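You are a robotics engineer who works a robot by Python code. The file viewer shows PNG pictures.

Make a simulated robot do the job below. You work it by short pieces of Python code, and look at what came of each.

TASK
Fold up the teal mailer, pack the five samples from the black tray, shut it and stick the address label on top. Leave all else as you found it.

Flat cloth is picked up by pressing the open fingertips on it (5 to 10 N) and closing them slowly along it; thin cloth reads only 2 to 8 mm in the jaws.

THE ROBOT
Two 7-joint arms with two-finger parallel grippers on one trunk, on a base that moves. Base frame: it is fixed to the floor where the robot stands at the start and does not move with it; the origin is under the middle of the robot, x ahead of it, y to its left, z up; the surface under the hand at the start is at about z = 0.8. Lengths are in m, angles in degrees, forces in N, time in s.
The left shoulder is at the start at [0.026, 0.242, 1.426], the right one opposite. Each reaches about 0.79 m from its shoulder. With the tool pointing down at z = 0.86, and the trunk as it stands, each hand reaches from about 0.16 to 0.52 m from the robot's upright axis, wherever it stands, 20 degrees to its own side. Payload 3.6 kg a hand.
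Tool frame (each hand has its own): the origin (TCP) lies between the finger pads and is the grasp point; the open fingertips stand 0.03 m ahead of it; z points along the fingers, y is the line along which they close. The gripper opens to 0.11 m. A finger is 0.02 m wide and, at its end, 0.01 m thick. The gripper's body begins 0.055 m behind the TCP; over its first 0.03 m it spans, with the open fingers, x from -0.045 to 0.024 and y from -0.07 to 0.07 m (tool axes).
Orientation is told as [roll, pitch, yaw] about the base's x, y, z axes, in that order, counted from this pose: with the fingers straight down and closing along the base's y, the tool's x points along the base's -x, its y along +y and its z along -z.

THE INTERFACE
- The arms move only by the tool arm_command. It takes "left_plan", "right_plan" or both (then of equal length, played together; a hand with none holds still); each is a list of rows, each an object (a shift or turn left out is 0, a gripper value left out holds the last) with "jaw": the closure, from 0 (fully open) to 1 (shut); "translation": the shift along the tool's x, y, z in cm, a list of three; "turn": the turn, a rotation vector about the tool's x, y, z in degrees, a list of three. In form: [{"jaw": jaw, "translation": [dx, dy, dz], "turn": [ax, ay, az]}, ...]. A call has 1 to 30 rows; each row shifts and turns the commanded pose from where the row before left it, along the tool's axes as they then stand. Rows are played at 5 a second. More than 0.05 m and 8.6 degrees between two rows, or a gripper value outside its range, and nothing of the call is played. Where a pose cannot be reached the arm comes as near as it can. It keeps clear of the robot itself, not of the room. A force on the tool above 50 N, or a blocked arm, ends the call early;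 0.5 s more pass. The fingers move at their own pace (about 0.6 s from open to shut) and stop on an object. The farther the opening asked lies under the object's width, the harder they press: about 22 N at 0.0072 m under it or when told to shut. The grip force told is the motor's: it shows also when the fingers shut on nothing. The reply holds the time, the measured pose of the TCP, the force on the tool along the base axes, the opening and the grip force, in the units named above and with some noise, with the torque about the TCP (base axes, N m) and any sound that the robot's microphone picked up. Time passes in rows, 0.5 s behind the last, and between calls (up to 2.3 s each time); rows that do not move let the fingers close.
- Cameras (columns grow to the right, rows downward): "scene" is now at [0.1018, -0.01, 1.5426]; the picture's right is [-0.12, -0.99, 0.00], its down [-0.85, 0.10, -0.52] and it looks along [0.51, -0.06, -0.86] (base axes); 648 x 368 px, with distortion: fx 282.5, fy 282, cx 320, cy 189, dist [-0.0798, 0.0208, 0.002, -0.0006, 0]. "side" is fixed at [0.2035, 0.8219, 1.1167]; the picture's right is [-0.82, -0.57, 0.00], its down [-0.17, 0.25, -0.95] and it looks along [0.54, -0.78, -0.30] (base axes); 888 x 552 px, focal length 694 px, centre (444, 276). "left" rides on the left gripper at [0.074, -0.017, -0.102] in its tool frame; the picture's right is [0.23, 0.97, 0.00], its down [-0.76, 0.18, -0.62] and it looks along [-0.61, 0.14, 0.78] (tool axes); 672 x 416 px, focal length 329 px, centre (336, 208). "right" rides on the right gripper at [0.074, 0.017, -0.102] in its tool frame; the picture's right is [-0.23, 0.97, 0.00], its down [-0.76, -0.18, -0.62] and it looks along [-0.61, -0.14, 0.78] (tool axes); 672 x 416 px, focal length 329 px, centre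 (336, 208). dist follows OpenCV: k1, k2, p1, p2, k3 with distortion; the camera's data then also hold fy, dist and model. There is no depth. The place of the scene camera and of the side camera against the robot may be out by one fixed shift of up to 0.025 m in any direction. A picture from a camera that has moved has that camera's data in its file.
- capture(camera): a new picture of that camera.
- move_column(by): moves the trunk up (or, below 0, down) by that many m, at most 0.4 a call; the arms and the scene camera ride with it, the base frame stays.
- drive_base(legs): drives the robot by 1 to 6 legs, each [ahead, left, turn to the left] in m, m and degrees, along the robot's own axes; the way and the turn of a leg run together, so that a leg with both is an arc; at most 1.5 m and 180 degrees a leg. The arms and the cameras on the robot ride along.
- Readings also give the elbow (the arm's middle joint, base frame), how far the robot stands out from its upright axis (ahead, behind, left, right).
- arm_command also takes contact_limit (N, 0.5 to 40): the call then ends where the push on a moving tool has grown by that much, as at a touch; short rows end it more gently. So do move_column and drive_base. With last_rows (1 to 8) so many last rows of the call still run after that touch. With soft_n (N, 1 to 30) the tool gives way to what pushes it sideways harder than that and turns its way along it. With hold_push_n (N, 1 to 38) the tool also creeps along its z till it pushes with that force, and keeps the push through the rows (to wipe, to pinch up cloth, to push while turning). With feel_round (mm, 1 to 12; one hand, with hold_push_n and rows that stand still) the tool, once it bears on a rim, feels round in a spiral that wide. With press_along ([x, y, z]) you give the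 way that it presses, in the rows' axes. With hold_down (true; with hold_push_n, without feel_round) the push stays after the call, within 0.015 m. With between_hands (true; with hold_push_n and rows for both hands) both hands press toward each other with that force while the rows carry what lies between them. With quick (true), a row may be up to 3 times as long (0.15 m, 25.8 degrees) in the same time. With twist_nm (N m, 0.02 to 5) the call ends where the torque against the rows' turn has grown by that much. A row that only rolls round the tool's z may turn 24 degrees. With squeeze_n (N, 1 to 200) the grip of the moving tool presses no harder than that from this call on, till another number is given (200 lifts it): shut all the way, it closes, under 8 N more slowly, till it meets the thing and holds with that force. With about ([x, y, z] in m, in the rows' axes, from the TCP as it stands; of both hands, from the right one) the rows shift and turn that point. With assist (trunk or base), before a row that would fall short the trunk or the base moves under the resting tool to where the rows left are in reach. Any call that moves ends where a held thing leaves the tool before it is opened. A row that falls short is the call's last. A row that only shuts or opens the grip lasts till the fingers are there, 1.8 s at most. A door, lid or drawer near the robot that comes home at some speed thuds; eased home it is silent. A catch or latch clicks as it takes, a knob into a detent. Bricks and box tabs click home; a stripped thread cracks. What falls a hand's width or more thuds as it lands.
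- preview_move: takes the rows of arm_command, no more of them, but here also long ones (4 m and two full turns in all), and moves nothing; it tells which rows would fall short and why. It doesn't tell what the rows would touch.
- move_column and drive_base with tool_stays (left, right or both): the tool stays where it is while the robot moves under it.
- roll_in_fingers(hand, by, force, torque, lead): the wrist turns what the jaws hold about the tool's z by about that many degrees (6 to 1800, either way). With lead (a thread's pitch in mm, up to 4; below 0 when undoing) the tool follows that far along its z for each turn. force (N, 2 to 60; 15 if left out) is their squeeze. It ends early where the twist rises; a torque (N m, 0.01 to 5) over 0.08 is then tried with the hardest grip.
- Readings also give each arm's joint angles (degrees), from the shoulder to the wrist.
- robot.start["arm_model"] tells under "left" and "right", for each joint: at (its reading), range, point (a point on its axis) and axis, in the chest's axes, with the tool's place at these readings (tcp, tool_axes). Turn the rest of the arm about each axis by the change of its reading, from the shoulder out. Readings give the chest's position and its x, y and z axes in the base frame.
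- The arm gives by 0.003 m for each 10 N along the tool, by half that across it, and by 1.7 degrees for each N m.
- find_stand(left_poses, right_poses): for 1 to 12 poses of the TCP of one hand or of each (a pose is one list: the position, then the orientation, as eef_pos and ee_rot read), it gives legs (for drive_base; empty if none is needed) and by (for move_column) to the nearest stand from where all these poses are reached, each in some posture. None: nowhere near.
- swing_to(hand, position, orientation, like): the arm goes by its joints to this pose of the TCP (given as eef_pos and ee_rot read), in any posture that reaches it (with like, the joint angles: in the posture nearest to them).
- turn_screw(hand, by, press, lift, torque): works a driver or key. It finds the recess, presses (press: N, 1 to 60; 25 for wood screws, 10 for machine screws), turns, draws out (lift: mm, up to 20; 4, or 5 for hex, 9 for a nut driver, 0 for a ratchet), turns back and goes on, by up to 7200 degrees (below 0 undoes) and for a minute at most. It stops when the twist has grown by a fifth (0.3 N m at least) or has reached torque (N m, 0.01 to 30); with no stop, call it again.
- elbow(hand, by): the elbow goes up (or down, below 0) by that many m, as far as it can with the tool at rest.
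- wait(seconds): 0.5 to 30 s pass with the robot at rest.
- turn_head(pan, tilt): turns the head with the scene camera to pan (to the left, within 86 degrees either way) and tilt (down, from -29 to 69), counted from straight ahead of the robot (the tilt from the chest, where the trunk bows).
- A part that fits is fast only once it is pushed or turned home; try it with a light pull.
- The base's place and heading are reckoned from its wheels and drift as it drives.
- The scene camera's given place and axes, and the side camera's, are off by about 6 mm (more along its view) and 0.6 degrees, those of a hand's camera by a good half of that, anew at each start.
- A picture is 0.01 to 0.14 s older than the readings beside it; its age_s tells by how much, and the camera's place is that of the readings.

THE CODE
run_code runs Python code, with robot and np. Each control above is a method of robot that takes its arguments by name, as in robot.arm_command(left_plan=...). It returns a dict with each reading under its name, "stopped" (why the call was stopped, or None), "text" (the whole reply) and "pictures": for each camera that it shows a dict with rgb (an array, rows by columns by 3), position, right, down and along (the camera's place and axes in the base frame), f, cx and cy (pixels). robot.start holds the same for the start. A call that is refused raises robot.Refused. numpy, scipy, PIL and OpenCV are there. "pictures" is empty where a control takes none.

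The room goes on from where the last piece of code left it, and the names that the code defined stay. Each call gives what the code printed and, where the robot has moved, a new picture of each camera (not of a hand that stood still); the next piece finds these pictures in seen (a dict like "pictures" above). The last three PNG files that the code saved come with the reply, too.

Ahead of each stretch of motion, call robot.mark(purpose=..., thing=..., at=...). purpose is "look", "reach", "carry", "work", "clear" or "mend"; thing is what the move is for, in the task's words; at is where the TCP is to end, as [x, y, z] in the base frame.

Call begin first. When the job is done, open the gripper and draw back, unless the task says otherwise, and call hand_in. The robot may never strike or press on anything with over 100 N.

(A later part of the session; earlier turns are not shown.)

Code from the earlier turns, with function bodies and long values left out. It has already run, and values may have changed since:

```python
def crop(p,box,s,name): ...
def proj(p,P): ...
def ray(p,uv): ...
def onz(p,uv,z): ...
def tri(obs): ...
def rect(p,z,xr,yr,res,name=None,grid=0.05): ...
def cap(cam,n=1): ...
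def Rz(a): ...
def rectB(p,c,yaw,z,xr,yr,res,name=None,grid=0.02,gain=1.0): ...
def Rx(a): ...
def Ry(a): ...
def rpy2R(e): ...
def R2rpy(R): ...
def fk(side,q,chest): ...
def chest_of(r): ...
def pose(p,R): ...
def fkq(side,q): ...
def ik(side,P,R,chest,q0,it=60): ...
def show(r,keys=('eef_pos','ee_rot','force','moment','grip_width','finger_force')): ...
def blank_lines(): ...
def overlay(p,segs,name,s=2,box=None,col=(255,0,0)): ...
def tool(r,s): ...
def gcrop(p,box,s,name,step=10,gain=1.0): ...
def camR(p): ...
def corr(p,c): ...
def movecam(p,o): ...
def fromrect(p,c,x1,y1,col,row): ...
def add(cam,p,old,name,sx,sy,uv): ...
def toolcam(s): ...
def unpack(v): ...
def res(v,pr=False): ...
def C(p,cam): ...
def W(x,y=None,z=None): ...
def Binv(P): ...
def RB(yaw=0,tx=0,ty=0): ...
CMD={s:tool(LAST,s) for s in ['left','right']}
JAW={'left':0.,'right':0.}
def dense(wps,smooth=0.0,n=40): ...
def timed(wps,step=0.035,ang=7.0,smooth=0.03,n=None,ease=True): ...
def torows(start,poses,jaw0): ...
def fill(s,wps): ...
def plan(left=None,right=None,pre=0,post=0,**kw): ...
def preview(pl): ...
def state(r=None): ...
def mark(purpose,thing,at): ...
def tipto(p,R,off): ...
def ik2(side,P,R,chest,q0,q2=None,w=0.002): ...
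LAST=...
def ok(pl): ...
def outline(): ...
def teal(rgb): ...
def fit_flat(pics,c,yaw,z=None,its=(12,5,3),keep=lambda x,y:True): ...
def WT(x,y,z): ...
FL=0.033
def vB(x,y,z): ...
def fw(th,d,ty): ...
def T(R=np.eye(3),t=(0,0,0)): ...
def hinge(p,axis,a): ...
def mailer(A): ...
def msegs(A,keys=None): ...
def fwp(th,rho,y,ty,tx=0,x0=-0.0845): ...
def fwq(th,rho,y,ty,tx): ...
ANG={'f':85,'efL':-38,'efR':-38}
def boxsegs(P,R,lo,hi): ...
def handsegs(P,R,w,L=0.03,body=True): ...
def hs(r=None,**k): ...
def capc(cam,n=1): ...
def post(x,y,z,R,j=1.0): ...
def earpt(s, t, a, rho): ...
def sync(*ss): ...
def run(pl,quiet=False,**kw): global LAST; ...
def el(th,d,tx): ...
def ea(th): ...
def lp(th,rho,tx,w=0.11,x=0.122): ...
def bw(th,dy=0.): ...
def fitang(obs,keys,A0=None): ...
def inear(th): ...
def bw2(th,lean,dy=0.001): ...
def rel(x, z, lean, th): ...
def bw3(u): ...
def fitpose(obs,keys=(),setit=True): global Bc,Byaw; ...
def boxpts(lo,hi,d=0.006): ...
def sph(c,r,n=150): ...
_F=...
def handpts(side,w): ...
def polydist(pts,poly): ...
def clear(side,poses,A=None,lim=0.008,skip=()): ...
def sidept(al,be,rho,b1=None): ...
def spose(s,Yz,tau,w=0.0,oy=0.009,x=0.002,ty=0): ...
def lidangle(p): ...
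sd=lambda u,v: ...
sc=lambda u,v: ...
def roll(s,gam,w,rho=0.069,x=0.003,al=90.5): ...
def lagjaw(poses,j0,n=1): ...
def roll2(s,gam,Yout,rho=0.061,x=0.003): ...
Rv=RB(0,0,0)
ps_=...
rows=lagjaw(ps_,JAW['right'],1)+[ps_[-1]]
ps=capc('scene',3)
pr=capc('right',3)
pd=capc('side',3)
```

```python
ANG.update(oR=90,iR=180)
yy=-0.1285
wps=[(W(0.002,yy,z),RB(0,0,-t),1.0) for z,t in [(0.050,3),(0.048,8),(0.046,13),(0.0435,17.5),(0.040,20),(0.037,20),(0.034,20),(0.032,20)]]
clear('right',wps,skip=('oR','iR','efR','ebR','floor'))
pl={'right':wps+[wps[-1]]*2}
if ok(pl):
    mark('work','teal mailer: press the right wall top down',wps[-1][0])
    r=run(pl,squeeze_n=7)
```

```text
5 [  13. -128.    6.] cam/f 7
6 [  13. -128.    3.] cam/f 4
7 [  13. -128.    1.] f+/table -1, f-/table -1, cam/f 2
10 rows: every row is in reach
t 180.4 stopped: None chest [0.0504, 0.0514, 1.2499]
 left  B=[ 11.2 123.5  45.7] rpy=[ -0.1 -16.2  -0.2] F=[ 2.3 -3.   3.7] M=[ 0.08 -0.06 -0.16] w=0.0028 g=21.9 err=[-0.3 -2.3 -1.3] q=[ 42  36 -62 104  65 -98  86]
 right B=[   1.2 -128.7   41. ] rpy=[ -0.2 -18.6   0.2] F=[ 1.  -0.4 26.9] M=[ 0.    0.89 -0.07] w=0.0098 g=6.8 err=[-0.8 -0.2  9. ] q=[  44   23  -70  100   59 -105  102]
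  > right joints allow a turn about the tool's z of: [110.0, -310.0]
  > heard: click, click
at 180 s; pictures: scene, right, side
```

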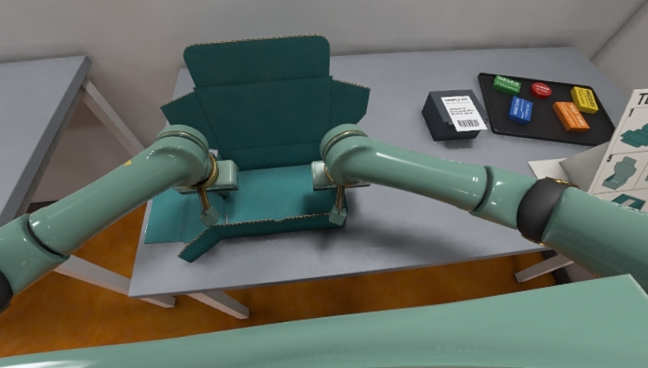

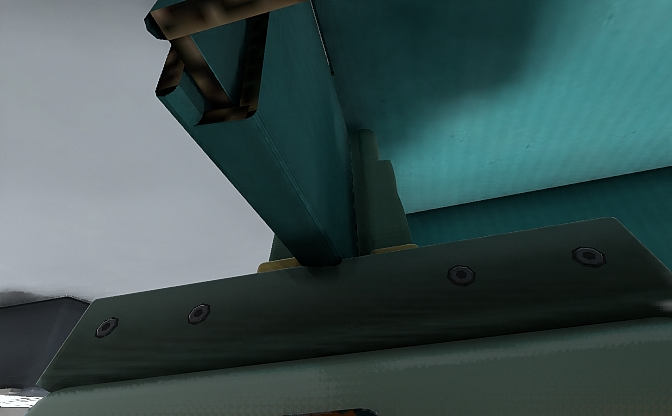

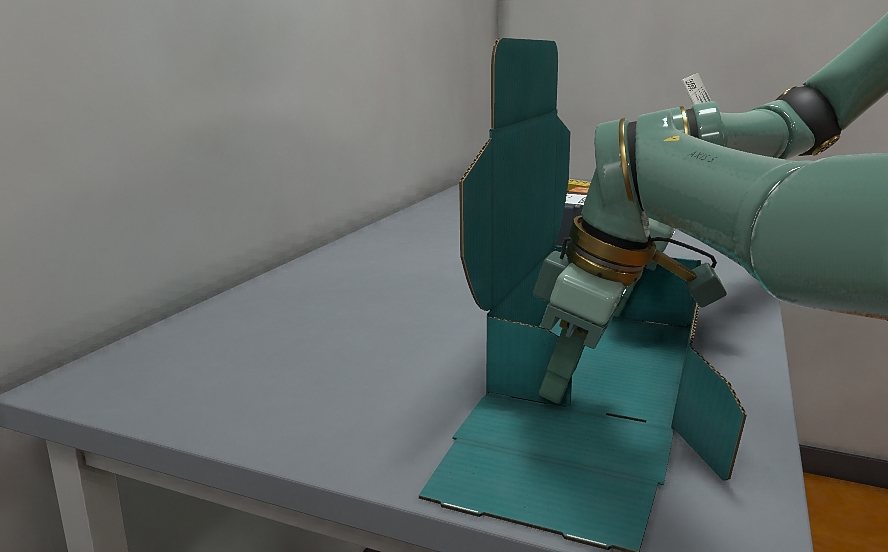

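```python
ps=capc('scene',2); pd=capc('side',2)
gcrop(pd,(400,380,760,552),4,'c.png',step=20,gain=1.5)
gcrop(ps,(120,190,260,310),8,'a.png',step=10,gain=1.5)
print(np.round(np.unique(np.round(_F[:,[1,2]],4),axis=0),4).tolist()[:80])
```

```text
[[0.0, -0.058], [0.0, -0.054], [0.0, -0.05], [0.0, -0.046], [0.0, -0.0413], [0.0, -0.0367], [0.0, -0.032], [0.0, -0.0273], [0.0, -0.0227], [0.0, -0.018], [0.0, -0.0133], [0.0, -0.0087], [0.0, -0.004], [0.0, 0.0007], [0.0, 0.0053], [0.0, 0.01], [0.0, 0.0137], [0.0, 0.0173], [0.0, 0.021], [0.0, 0.0247], [0.0, 0.0283], [0.0, 0.032], [0.0033, 0.01], [0.0033, 0.0137], [0.0033, 0.0173], [0.0033, 0.021], [0.0033, 0.0247], [0.0033, 0.0283], [0.0033, 0.032], [0.0042, -0.046], [0.0042, -0.0413], [0.0042, -0.0367], [0.0042, -0.032], [0.0042, -0.0273], [0.0042, -0.0227], [0.0042, -0.018], [0.0042, -0.0133], [0.0042, -0.0087], [0.0042, -0.004], [0.0042, 0.0007], [0.0042, 0.0053], [0.0042, 0.01], [0.005, -0.058], [0.005, -0.054], [0.005, -0.05], [0.005, -0.046], [0.0067, 0.01], [0.0067, 0.0137], [0.0067, 0.0173], [0.0067, 0.021], [0.0067, 0.0247], [0.0067, 0.0283], [0.0067, 0.032], [0.0085, -0.046], [0.0085, -0.0413], [0.0085, -0.0367], [0.0085, -0.032], [0.0085, -0.0273], [0.0085, -0.0227], [0.0085, -0.018], [0.0085, -0.0133], [0.0085, -0.0087], [0.0085, -0.004], [0.0085, 0.0007], [0.0085, 0.0053], [0.0085, 0.01], [0.01, -0.058], [0.01, -0.054], [0.01, -0.05], [0.01, -0.046], [0.01, 0.01], [0.01, 0.0137], [0.01, 0.0173], [0.01, 0.021], [0.01, 0.0247], [0.01, 0.0283], [0.01, 0.032], [0.0128, -0.046], [0.0128, -0.0413], [0.0128, -0.0367]]
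at 180 s; pictures: c.png, a.png
```

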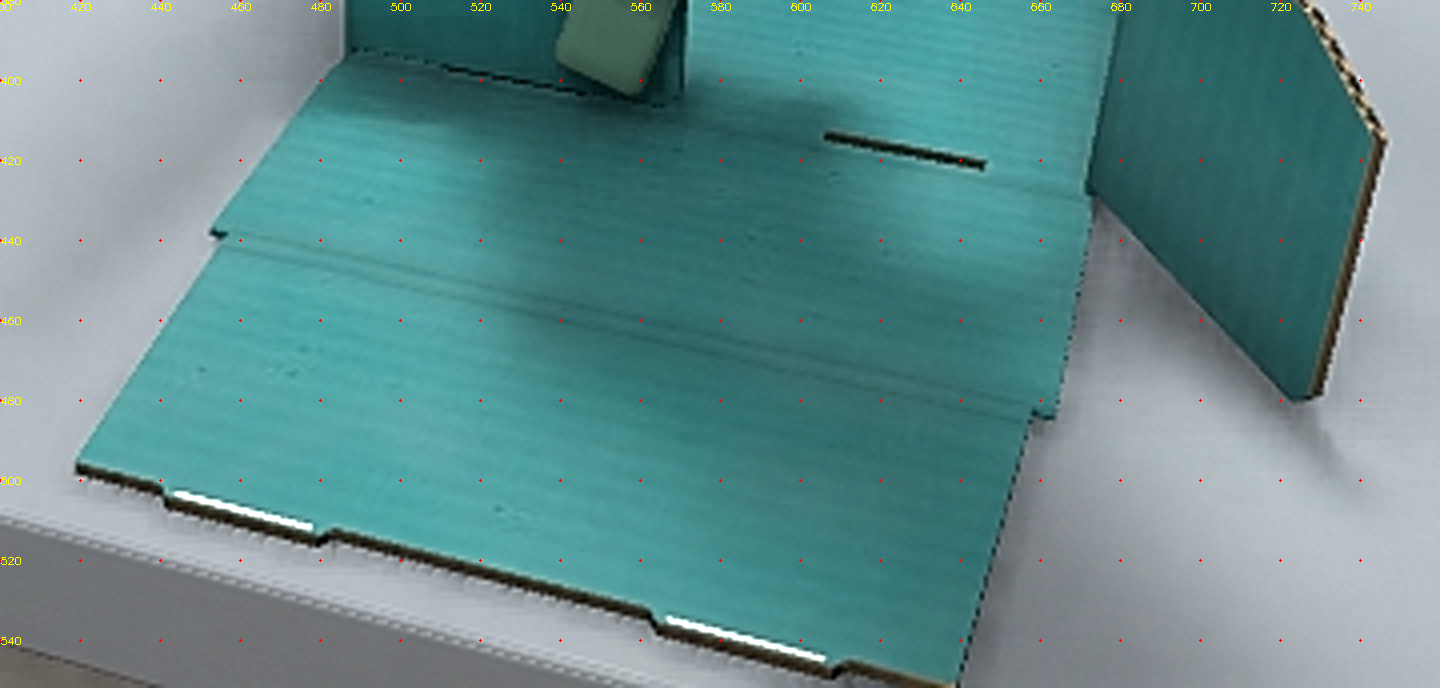

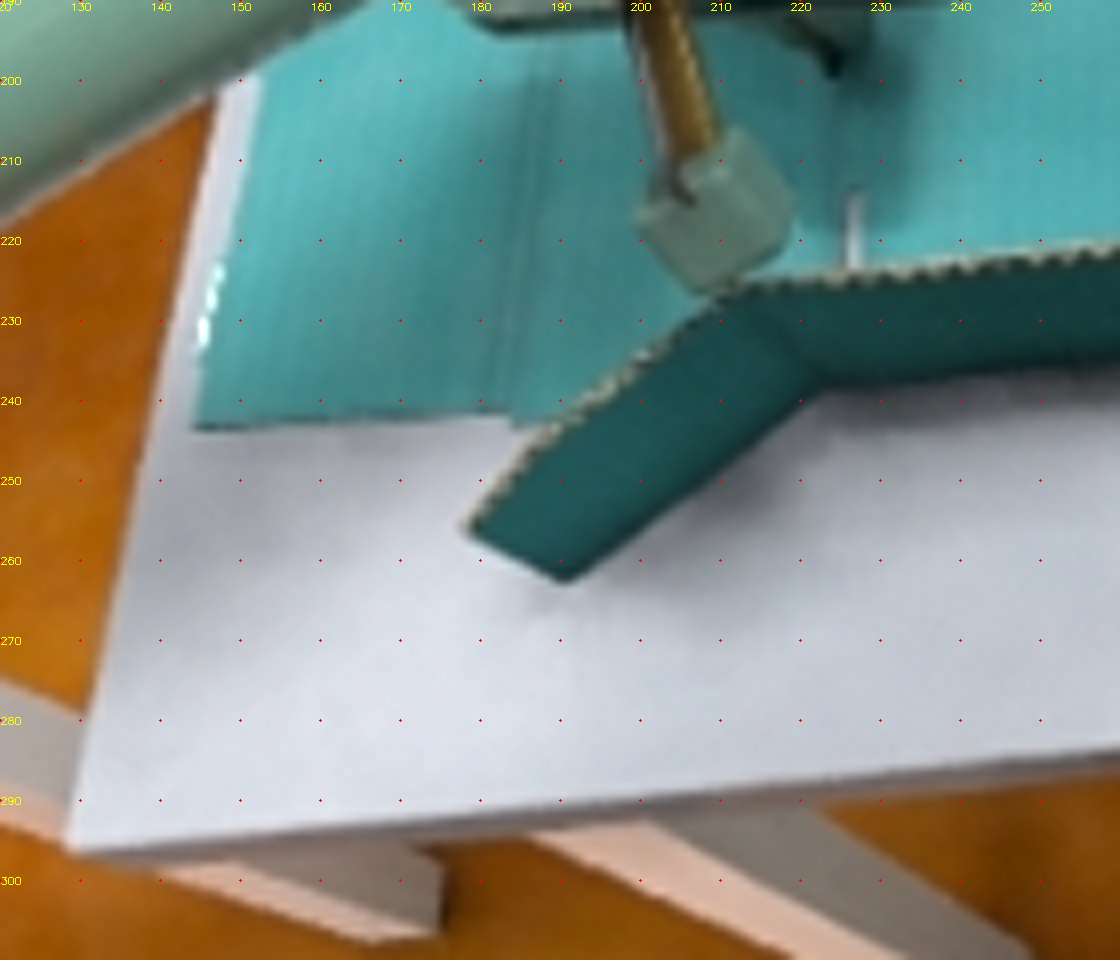

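```python
obs=[(pd,(0.0785,0.2951,0.0028),(418.3,495.3)),(pd,(0.0855,0.210,0.0028),(452,437.2)),(pd,(-0.0855,0.210,0.0028),(663,482.5)),
     (ps,(-0.0785,0.2951,0.0028),(143.8,242.8)),(ps,(-0.0855,0.210,0.0028),(183.3,242.7))]
fitpose(obs)
for p,uv in [(pd,(400,507)),(pd,(540,546)),(ps,(146.5,202)),(ps,(137,250)),(ps,(128,295))]:
    print(np.round(Binv(onz(p,uv,0.797))*1000,1))
state()
Rv=RB(0,0,0)
wl=[(W(0.008,0.1275,0.050),RB(0,0,-16),0.75),post(-0.02,0.132,0.055,RB(0,0,-13),0.75),post(-0.075,0.137,0.108,RB(0,0,-6),0.95),post(-0.128,0.141,0.108,Rv,1.0),post(*earpt(1,-1,-76,0.058),0.07,Rv),post(*earpt(1,-1,-74,0.058),0.02,Rv)]
pl1=plan(left=wl,step=0.04)
sw=[post(*earpt(1,-1,a,0.058),0.016,Rv) for a in [-64,-48,-28,-6,16,38,60,82,103,122,138,148,152]]
A=dict(ANG); A.update(b=84)
clear('left',pl1['left'],A)
clear('left',sw,A,skip=('efL',))
ok({'left':pl1['left']+sw})
```

```text
pose [ 0.4401  0.1783 11.4449] shift [ 0.0022 -0.0033] {} [-0.   0.4  0.5 -0.3 -0.5  0.4  0.4  0.4  0.1 -0.2]
[ 86.8 308.8   0. ]
[-17.5 310.4   0. ]
[ 24.4 311.9   0. ]
[-91.1 309.7   0. ]
[-182.8  309.3    0. ]
t 180.4 stopped: None chest [0.0504, 0.0514, 1.2499]
 left  B=[ 11.4 126.6  45.7] rpy=[ -0.1 -16.2  -1.2] F=[ 2.2 -3.   3.7] M=[ 0.08 -0.06 -0.16] w=0.0028 g=21.9 err=[-0.4 -2.3 -1.3] q=[ 42  36 -62 104  65 -98  86]
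 right B=[  -3.4 -125.3   41. ] rpy=[ -0.2 -18.6  -0.8] F=[ 1.  -0.4 26.9] M=[ 0.02  0.89 -0.07] w=0.0098 g=6.8 err=[-0.8 -0.1  9. ] q=[  44   23  -70  100   59 -105  102]
  > right joints allow a turn about the tool's z of: [110.0, -310.0]
  > heard: click, click
0 [ 18. 128.  18.] f-/ebL 4
22 rows: every row is in reach
at 180 s; pictures: scene, side
```

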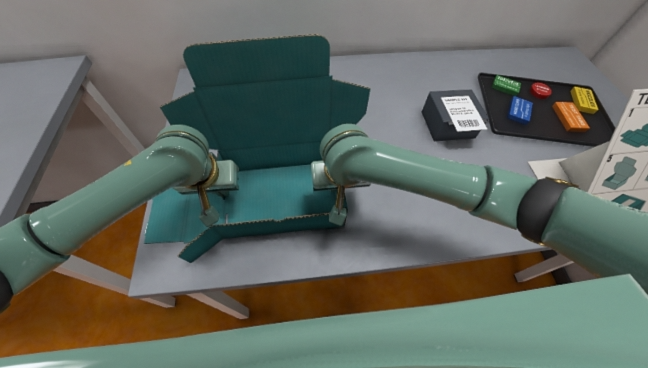

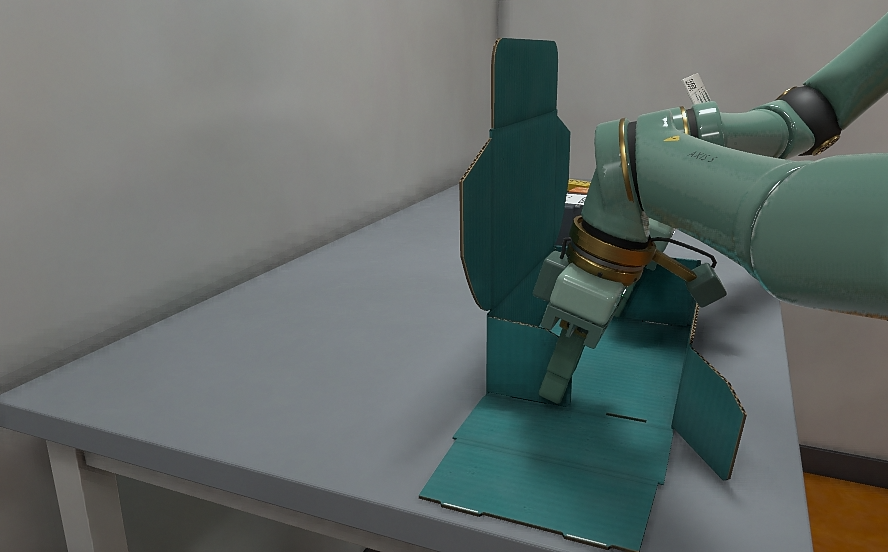

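```python
sync('left')
pl1=plan(left=wl,step=0.04)
mark('work','teal mailer: fold the left front ear in',sw[-1][0])
r=run({'left':pl1['left']+sw})
```

```text
t 185.2 stopped: None chest [0.0505, 0.0517, 1.2498]
 left  B=[-60.7  76.6  48.6] rpy=[ 0.2  0.2 -0. ] F=[0.9 0.4 0.6] M=[-0.   -0.01  0.  ] w=0.0001 g=17.7 err=[-1.4  2.3 -0.4] q=[  45   30  -68  106   86 -115  103]
 right B=[  -3.5 -125.1   40.7] rpy=[ -0.2 -18.5  -0.7] F=[ 0.5  0.7 25. ] M=[0.05 1.13 0.04] w=0.0098 g=6.8 err=[-1.   0.1  8.7] q=[  44   23  -70  100   60 -105  102]
  > left joints allow a turn about the tool's z of: [270.0, -70.0]
at 185 s; pictures: scene, left, side
```

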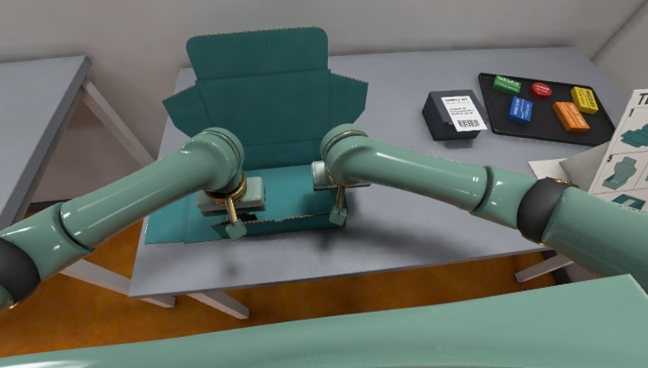

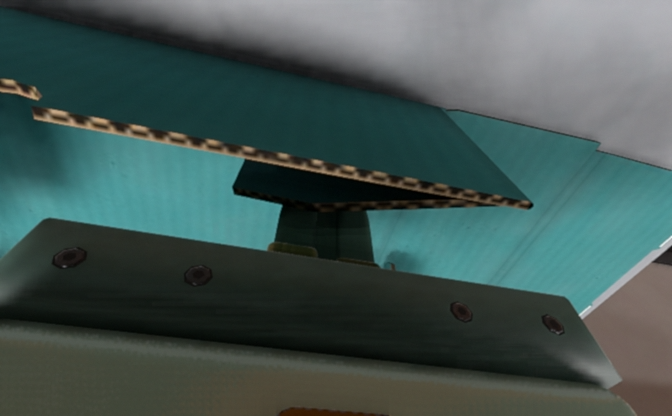

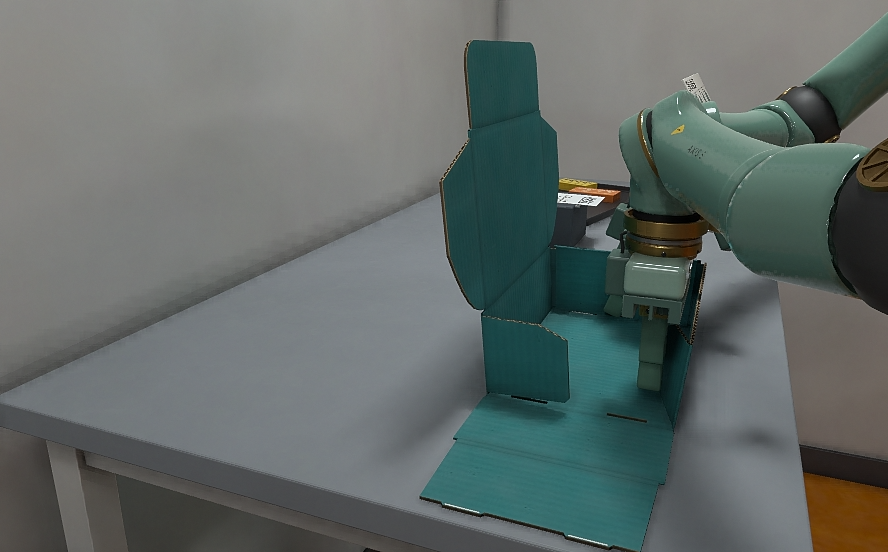

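```python
ANG.update(efL=83,ebL=84,b=85)
dy=0.047
Pr,Rr=CMD['right']; pb=Binv(Pr); yw=pb[1]+dy
rr=[(W(pb[0],pb[1],z),Rr,1.0) for z in (0.034,0.037,0.0395,0.0405)]
rr+=[(W(pb[0],pb[1]+dy*f,0.0405),Rr,1.0) for f in (0.15,0.5,0.85,1.0)]
Rh=RB(0,-2.5,0)
hold=lambda z:(tipto(W(-0.005,yw+0.048+0.058,z),Rh,[0,0.06,FL]),Rh,0.0)
rr+=[(W(pb[0],yw,0.0425),Rr,1.0),(W(-0.004,yw+0.006,0.047),RB(0,-0.5,-15),0.66),(W(-0.005,yw+0.024,0.050),RB(0,-1.5,-8),0.33),(W(-0.005,yw+0.042,0.049),RB(0,-2.5,-2),0.0),hold(0.008),hold(0.001),hold(-0.003),hold(-0.005)]
ll=[post(*earpt(1,-1,a,0.058),z,Rv) for a,z in [(144,0.026),(128,0.052),(112,0.082)]]
sav=CMD['left']; CMD['left']=ll[-1][:2]
end=spose(1,(0.2951+dy+0.018,0.012),35,x=0.0)
mid=plan(left=[post(-0.03,0.125,0.125,Rv),spose(1,(0.30,0.10),24,x=-0.005),end],step=0.04)['left']
CMD['left']=sav
ll+=mid
print(len(ll),len(rr))
n=max(len(ll),len(rr)); ll+= [ll[-1]]*(n-len(ll)); rr+=[rr[-1]]*(n-len(rr))
clear('left',ll[:7],skip=('efL',))
pl={'left':ll,'right':rr}
if ok(pl):
    mark('reach','teal mailer: left side flap, slid over the table edge',end[0])
    r=run(pl)
    Bc=W(0,dy,0); state()
```

```text
14 16
16 rows: every row is in reach
t 188.6 stopped: None chest [0.0506, 0.0514, 1.249]
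 left  B=[ -2.3 388.8  32.7] rpy=[-35.1   0.2   0.3] F=[-0.9 -0.3  0.3] M=[0.   0.01 0.01] w=0.0001 g=17.4 err=[-2.3  2.4 -1.2] q=[  34   50  -29   55  124 -101   15]
 right B=[ -5.1 -31.   37.2] rpy=[-1.1  0.2  0.3] F=[-1.6 -5.1 22.7] M=[ 1.13 -0.01  0.08] w=0.1083 g=0.0 err=[-0.1 -0.3  6.6] q=[  49    2  -66   74   78 -116  100]
  > left joints allow a turn about the tool's z of: [190.0, -170.0]
  > right joints allow a turn about the tool's z of: [80.0, -270.0]
t 188.6 stopped: None chest [0.0506, 0.0514, 1.249]
 left  B=[ -2.3 341.8  32.7] rpy=[-35.1   0.2   0.3] F=[-0.9 -0.3  0.3] M=[0.   0.01 0.01] w=0.0001 g=17.4 err=[-2.3  2.4 -1.2] q=[  34   50  -29   55  124 -101   15]
 right B=[ -5.1 -78.   37.2] rpy=[-1.1  0.2  0.3] F=[-1.6 -5.1 22.7] M=[ 1.13 -0.01  0.08] w=0.1083 g=0.0 err=[-0.1 -0.3  6.6] q=[  49    2  -66   74   78 -116  100]
  > left joints allow a turn about the tool's z of: [190.0, -170.0]
  > right joints allow a turn about the tool's z of: [80.0, -270.0]
at 189 s; pictures: scene, right, left, side
```

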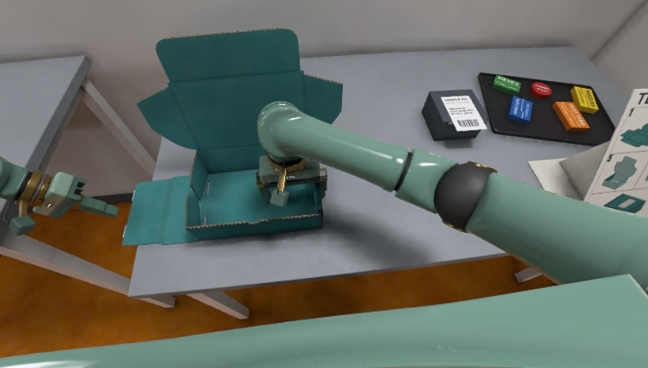

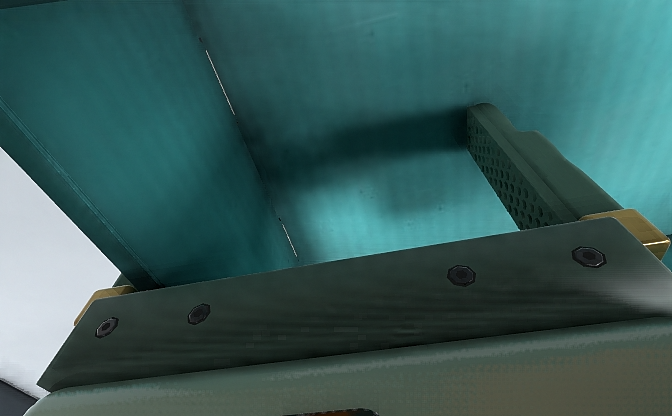

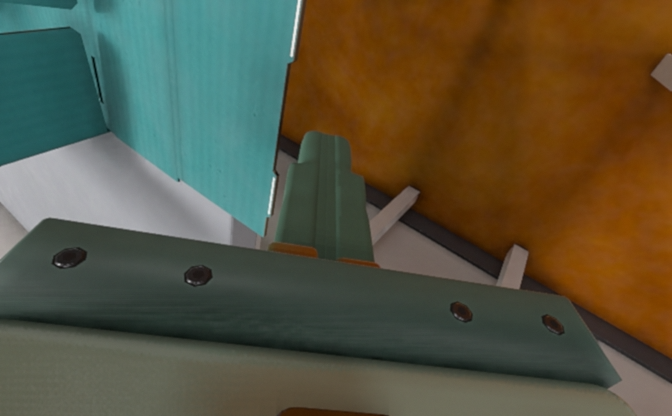

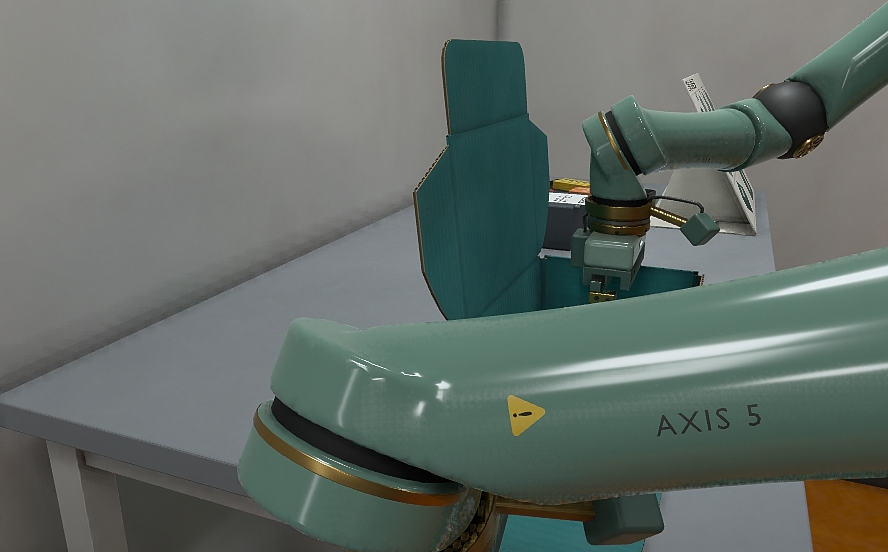

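```python
sync('left')
ps=capc('scene',3); pl_=capc('left',3)
overlay(ps,msegs(ANG),'a.png',s=6,box=(110,130,340,270))
overlay(pl_,msegs(ANG,['oL','iL','efL','ebL','floor','b']),'b.png',s=3,box=(0,0,420,280))
gcrop(pl_,(0,0,420,280),3,'c.png',step=20,gain=1.2)
```

```text
at 189 s; pictures: a.png, b.png, c.png
```

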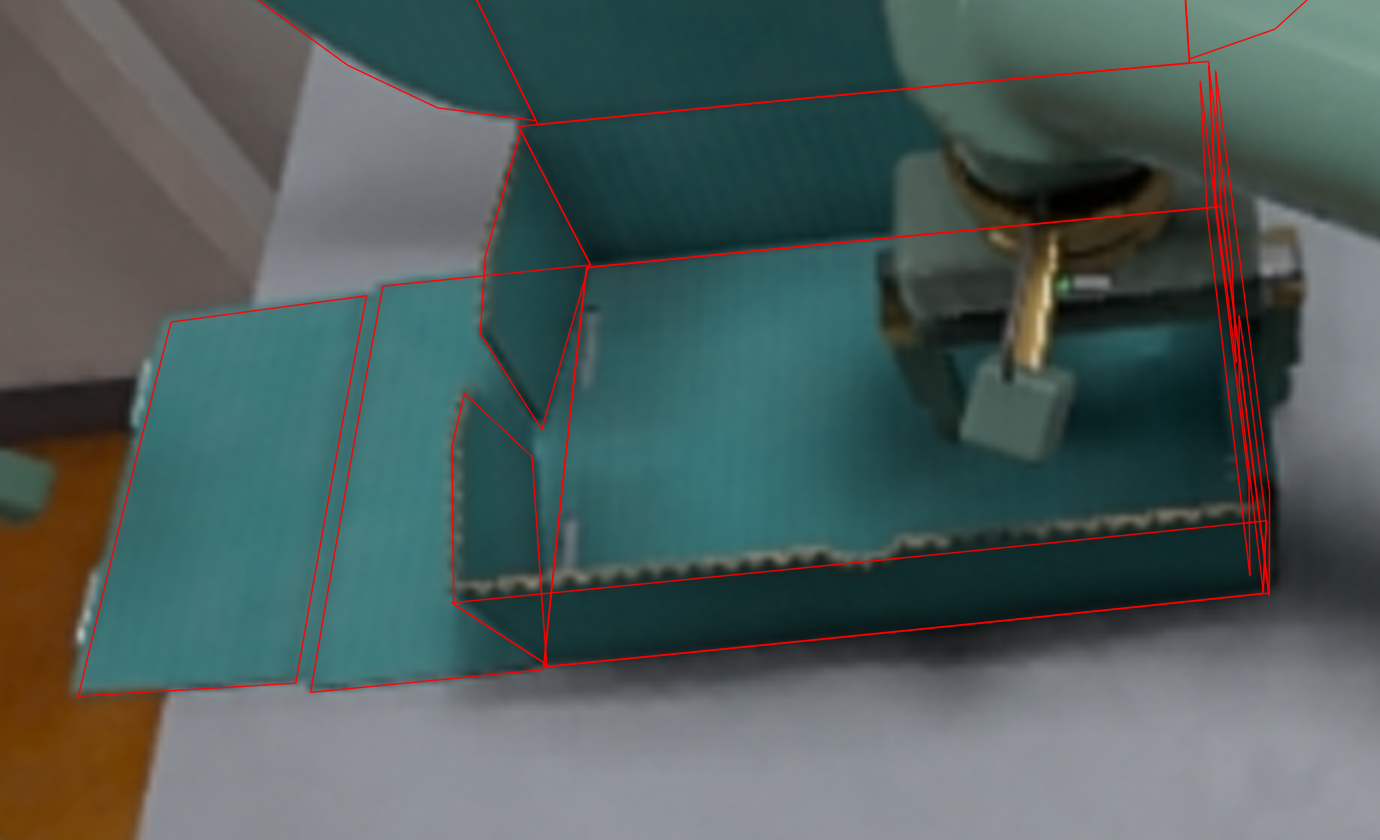

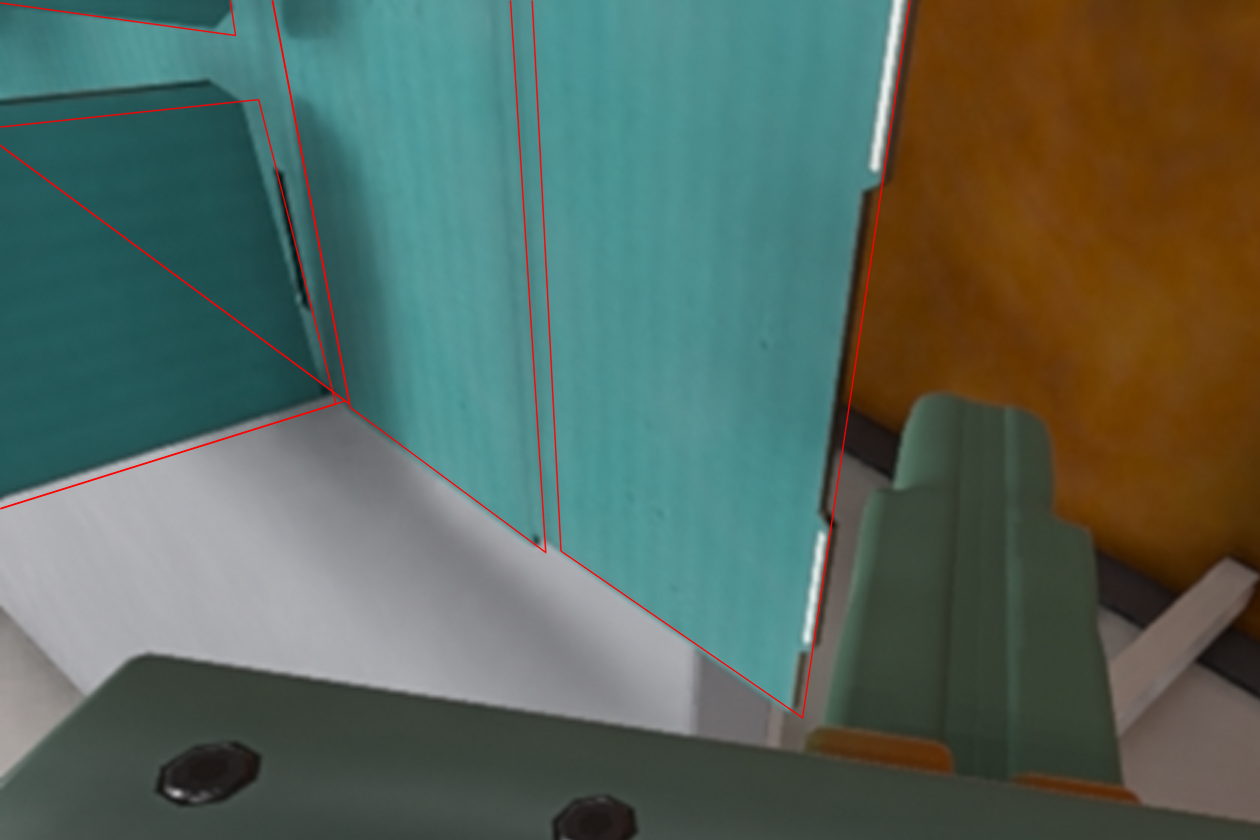

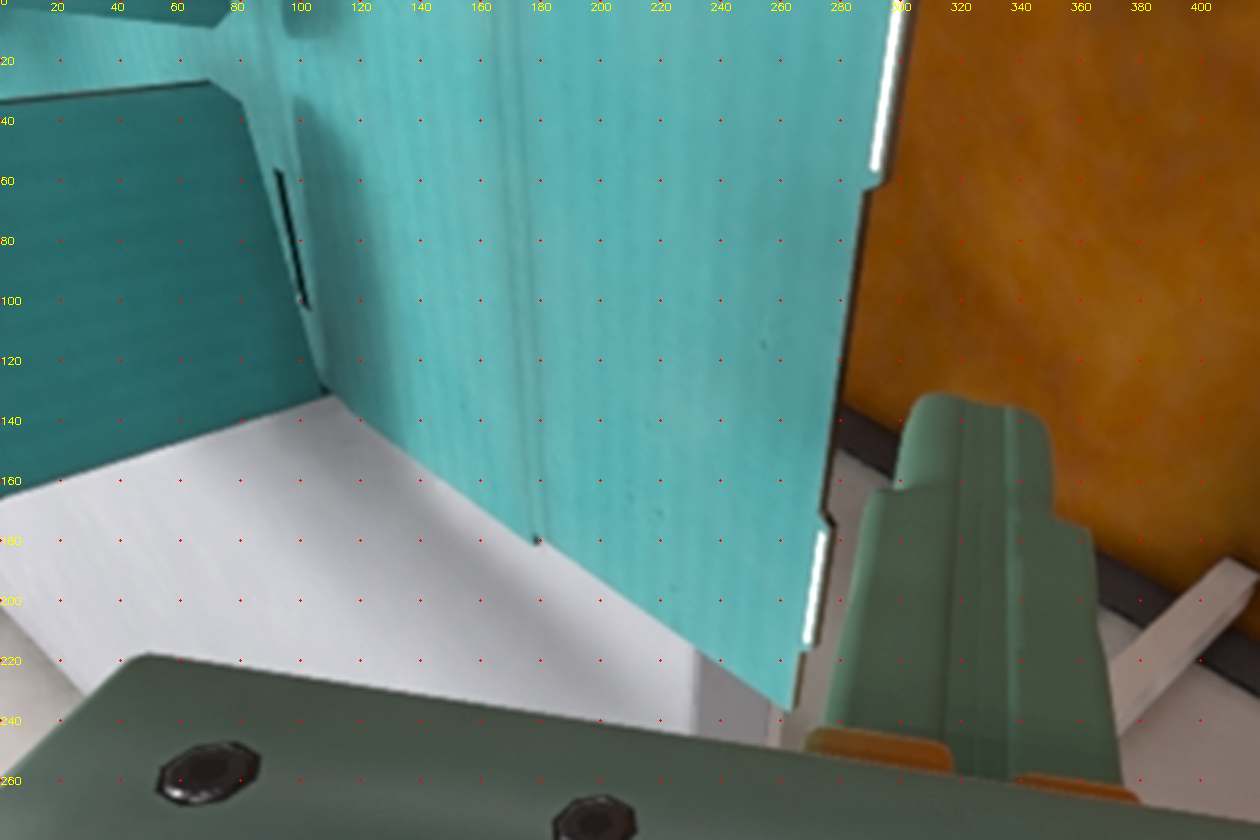

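```python
ANG.update(f=87)
Bc=W(0.0005,-0.0008,0)
d35=np.array([np.sin(np.radians(35)),np.cos(np.radians(35))])
ll=[spose(1,(0.305,0.000),35,x=0),spose(1,(0.294,-0.013),35,x=0),spose(1,(0.286,-0.016),35,x=0)]
for al,be,k in [(1,2,.016),(4,7,.016),(9,12,.017),(16,15,.018),(24,18,.018),(32,20,.019),(38,22,.019),(40,23,.019)]:
    E=sidept(al,be,0.079,be/2); ll.append(spose(1,E-k*d35,35,x=0))
for p in ll: print(np.round(Binv(p[0]+p[1]@np.array([0,-0.009,FL]))*1000))
pl={'left':ll}
if ok(pl):
    mark('work','teal mailer: raise the left side wall',ll[-1][0])
    r=run(pl)
```

```text
[ -0. 305.   0.]
[ -0. 294. -13.]
[ -0. 286. -16.]
[  0. 286.  -7.]
[ -0. 284.   9.]
[  0. 279.  29.]
[ -0. 270.  52.]
[ -0. 257.  76.]
[ -0. 241.  95.]
[ -0. 226. 109.]
[ -0. 221. 114.]
11 rows: every row is in reach
t 191.1 stopped: None chest [0.0507, 0.0516, 1.2488]
 left  B=[ -0.5 246.7 136.4] rpy=[-34.8   0.4  -0.1] F=[-0.2  0.9  0.8] M=[ 0.01 -0.02  0.02] w=0.0001 g=17.3 err=[-0.5 -0.3  0.9] q=[ 34  58 -32  89 126 -98  42]
 right B=[ -5.6 -77.2  37.1] rpy=[-1.   0.2  0.3] F=[-0.8 -6.5 21.9] M=[1.1  0.03 0.07] w=0.1083 g=0.1 err=[-0.1 -0.3  6.5] q=[  49    2  -66   75   78 -116   99]
  > left joints allow a turn about the tool's z of: [250.0, -140.0]
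at 191 s; pictures: scene, left, side
```

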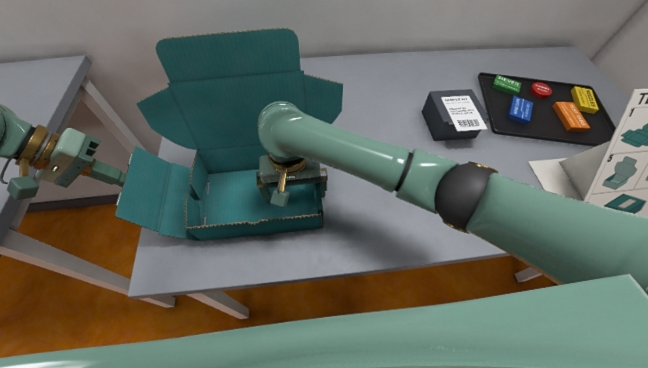

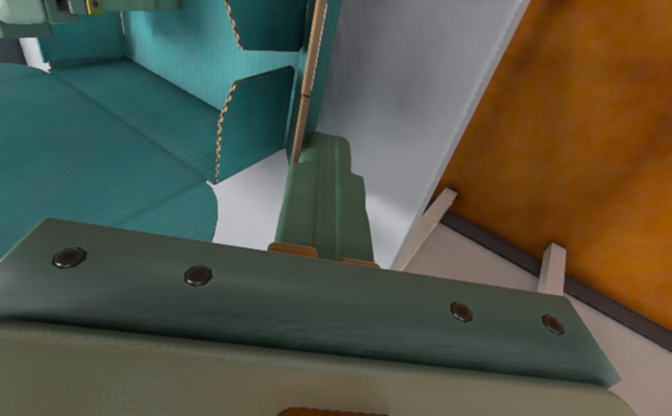

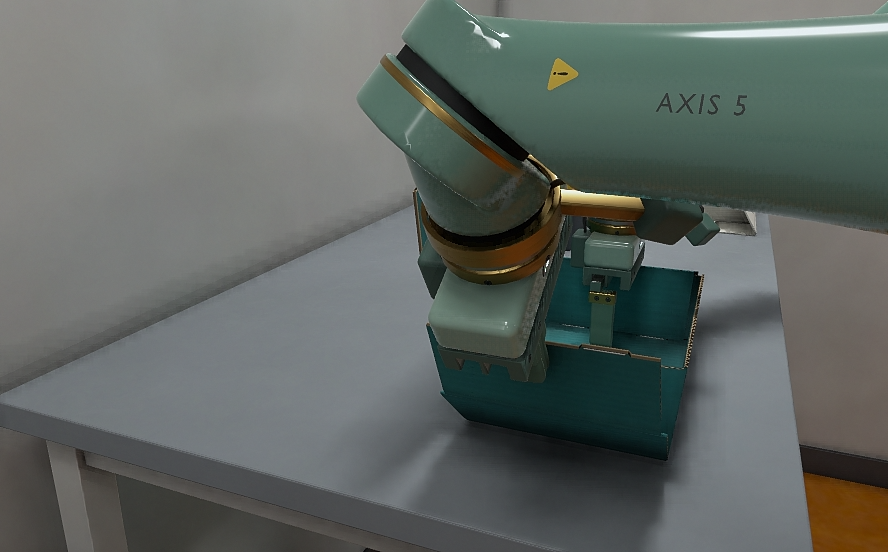

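```python
ps=capc('scene',3); pd=capc('side',2)
ANG.update(oL=35,iL=35)
obs=[(pd,('iL',1),(661,359)),(pd,('oL',1),(669,434)),(pd,('oL',2),(441.5,392)),(pd,('oL',0),(668,459))]
fitpose(obs,('oL','iL'),setit=False)
gcrop(ps,(100,130,220,250),8,'a.png',step=10,gain=1.5)
gcrop(pd,(400,300,720,480),4,'c.png',step=20,gain=1.8)
```

```text
pose [ 0.4314  0.2239 11.8938] shift [0.0001 0.0003] {'oL': np.float64(42.9), 'iL': np.float64(18.7)} [ 0.9  0.2 -1.2  0.4  0.5 -0.5 -0.4  0.2]
at 191 s; pictures: a.png, c.png
```

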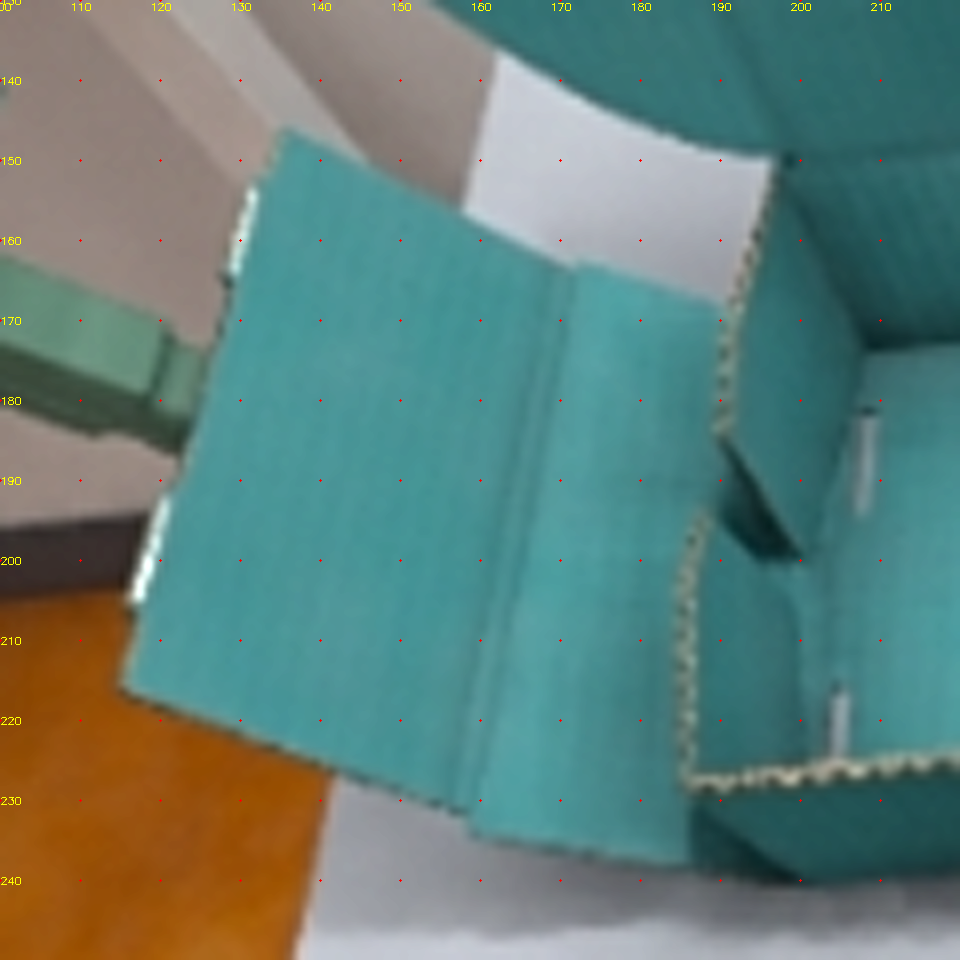

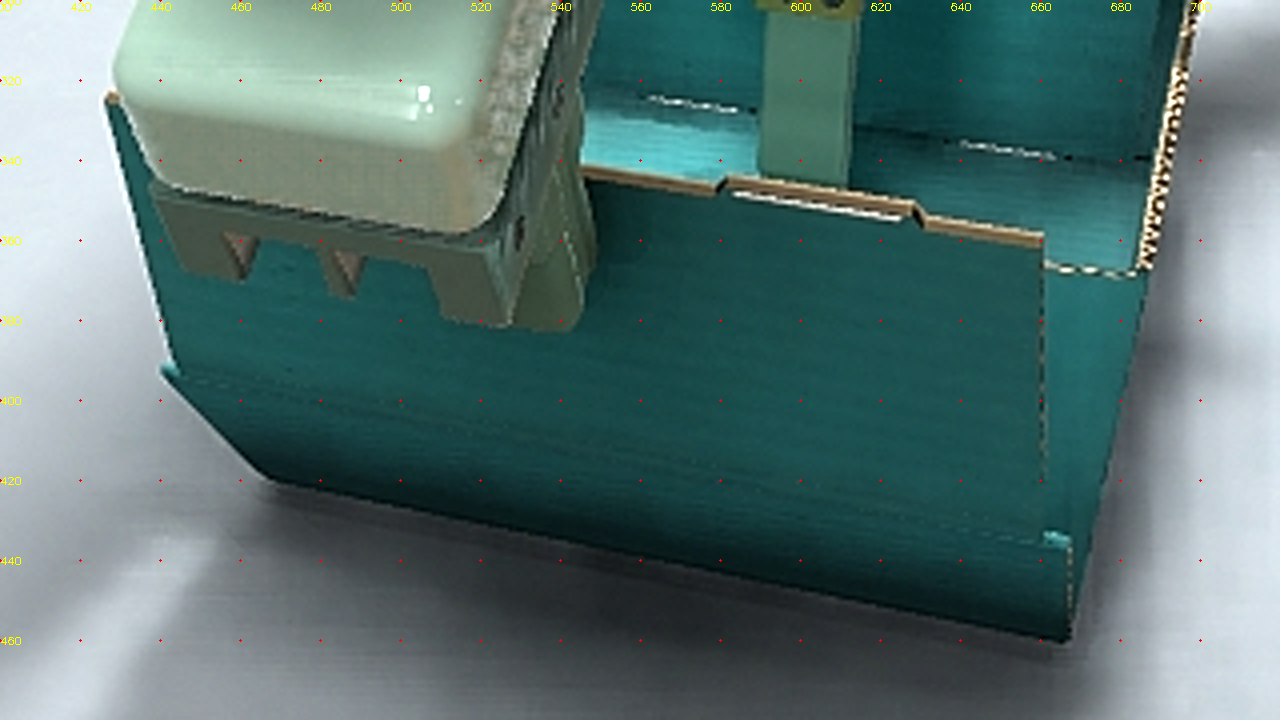

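```python
ll=[spose(1,sidept(al,be,rho,be/2),tau,x=0.001) for al,be,rho,tau in [(48,21,.062,32),(57,24,.062,26),(66,27,.063,20),(75,30,.063,14),(83,33,.063,8),(88,40,.064,3),(90,50,.066,0),(90.5,60,.068,0)]]
ro=[roll(1,g,w) for g,w in [(155,0.02),(158,0.05),(162,0.08),(168,0.085),(175,0.085),(182,0.085),(190,0.088)]]
ll+=lagjaw(ro,1.0,1)
for p in ll: print(np.round(Binv(p[0]+p[1]@np.array([0,0,FL]))*1000),round(0.11*(1-p[2]),3))
pl={'left':ll}
if ok(pl):
    mark('work','teal mailer: left wall upright, inner wall rolled over',ll[-1][0])
    r=run(pl)
```

```text
[  1. 217. 121.] 0.0
[  1. 194. 134.] 0.0
[  1. 169. 143.] 0.0
[  1. 143. 147.] 0.0
[  1. 119. 146.] 0.0
[  1.  99. 141.] 0.0
[  1.  84. 133.] 0.0
[  1.  74. 124.] 0.0
[  3.  84. 121.] 0.0
[  3.  97. 118.] 0.02
[  3. 110. 113.] 0.05
[  3. 110. 106.] 0.08
[  3. 108.  98.] 0.085
[  3. 107.  89.] 0.085
[  3. 109.  81.] 0.085
[  3. 109.  81.] 0.088
16 rows: every row is in reach
t 194.6 stopped: None chest [0.0513, 0.0505, 1.2498]
 left  B=[  4.5 107.5 115.4] rpy=[-0.2  0.2 -0.1] F=[ 0.6 -0.7  2.3] M=[-0.08 -0.03  0.04] w=0.0875 g=0.2 err=[ 1.5 -1.4  1.6] q=[  54   39  -62  102  100 -118   94]
 right B=[ -5.6 -77.2  37. ] rpy=[-1.   0.2  0.2] F=[-1.4 -4.3 21.6] M=[1.12 0.02 0.04] w=0.1086 g=0.0 err=[-0.1 -0.3  6.4] q=[  49    2  -66   75   78 -116  100]
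  > left joints allow a turn about the tool's z of: [270.0, -80.0]
at 195 s; pictures: scene, left, side
```

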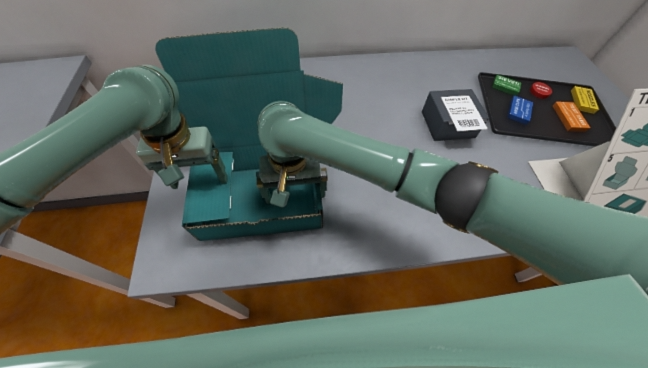

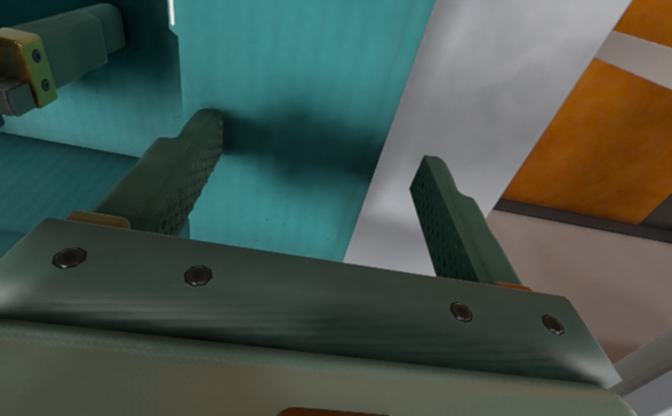

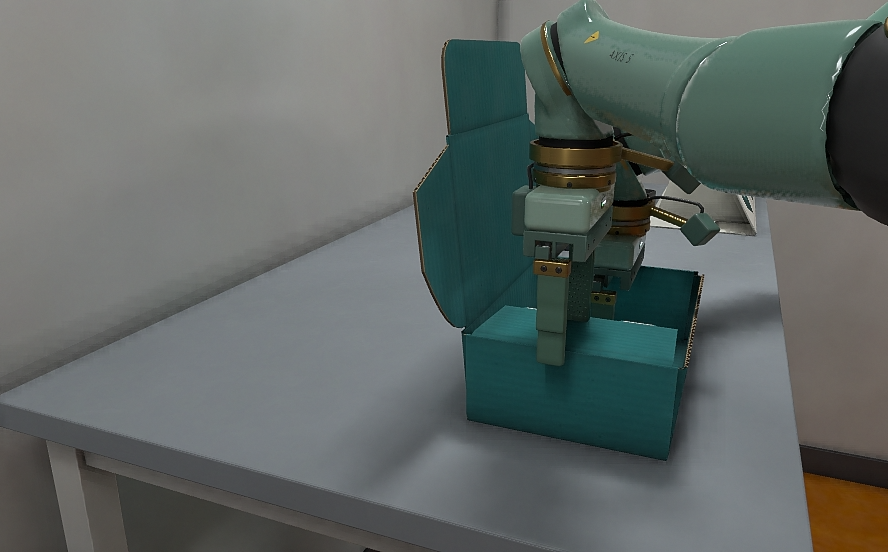

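```python
gs=[195,203,212,221,230,238,246,253]
ro=[roll2(1,g,Y) for g,Y in zip(gs,np.linspace(0.152,0.132,len(gs)))]
yc=0.1258
ro+=[(W(0.002,y,z),Rv,1-w/0.11) for y,z,w in [(yc-0.0065,0.0595,0.024),(yc-0.004,0.058,0.018),(yc-0.0015,0.056,0.012),(yc,0.054,0.0),(yc,0.052,0.0)]]
ll=lagjaw(ro,JAW['left'],1)
for p in ll: print(np.round(Binv(p[0])*1000),round(0.11*(1-p[2]),3))
pl={'left':ll}
if ok(pl):
    mark('work','teal mailer: left inner wall down against the ears',ll[-1][0])
    r=run(pl)
```

```text
[  3. 110. 109.] 0.088
[  3. 109. 101.] 0.084
[  3. 110.  92.] 0.079
[  3. 110.  83.] 0.074
[  3. 112.  76.] 0.066
[  3. 113.  70.] 0.058
[  3. 115.  65.] 0.049
[  3. 117.  61.] 0.039
[  2. 119.  60.] 0.03
[  2. 122.  58.] 0.024
[  2. 124.  56.] 0.018
[  2. 126.  54.] 0.012
[  2. 126.  52.] 0.0
[  2. 126.  52.] 0.0
14 rows: every row is in reach
t 197.5 stopped: None chest [0.0503, 0.0496, 1.2496]
 left  B=[  1.8 122.   60.1] rpy=[-1.1  0.1  0.1] F=[-2.4 -6.3 17.9] M=[-0.51  0.    0.06] w=0.0198 g=18.8 err=[-0.2 -3.8  8.1] q=[  48   39  -60   97   90 -108   83]
 right B=[ -5.7 -77.4  37. ] rpy=[-1.  -0.1  0.1] F=[ 1.4 -2.9 20.8] M=[ 1.07 -0.02  0.01] w=0.1093 g=0.0 err=[-0.2 -0.5  6.4] q=[  49    2  -66   75   78 -116   99]
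  > left joints allow a turn about the tool's z of: [250.0, -90.0]
at 198 s; pictures: scene, left, side
```

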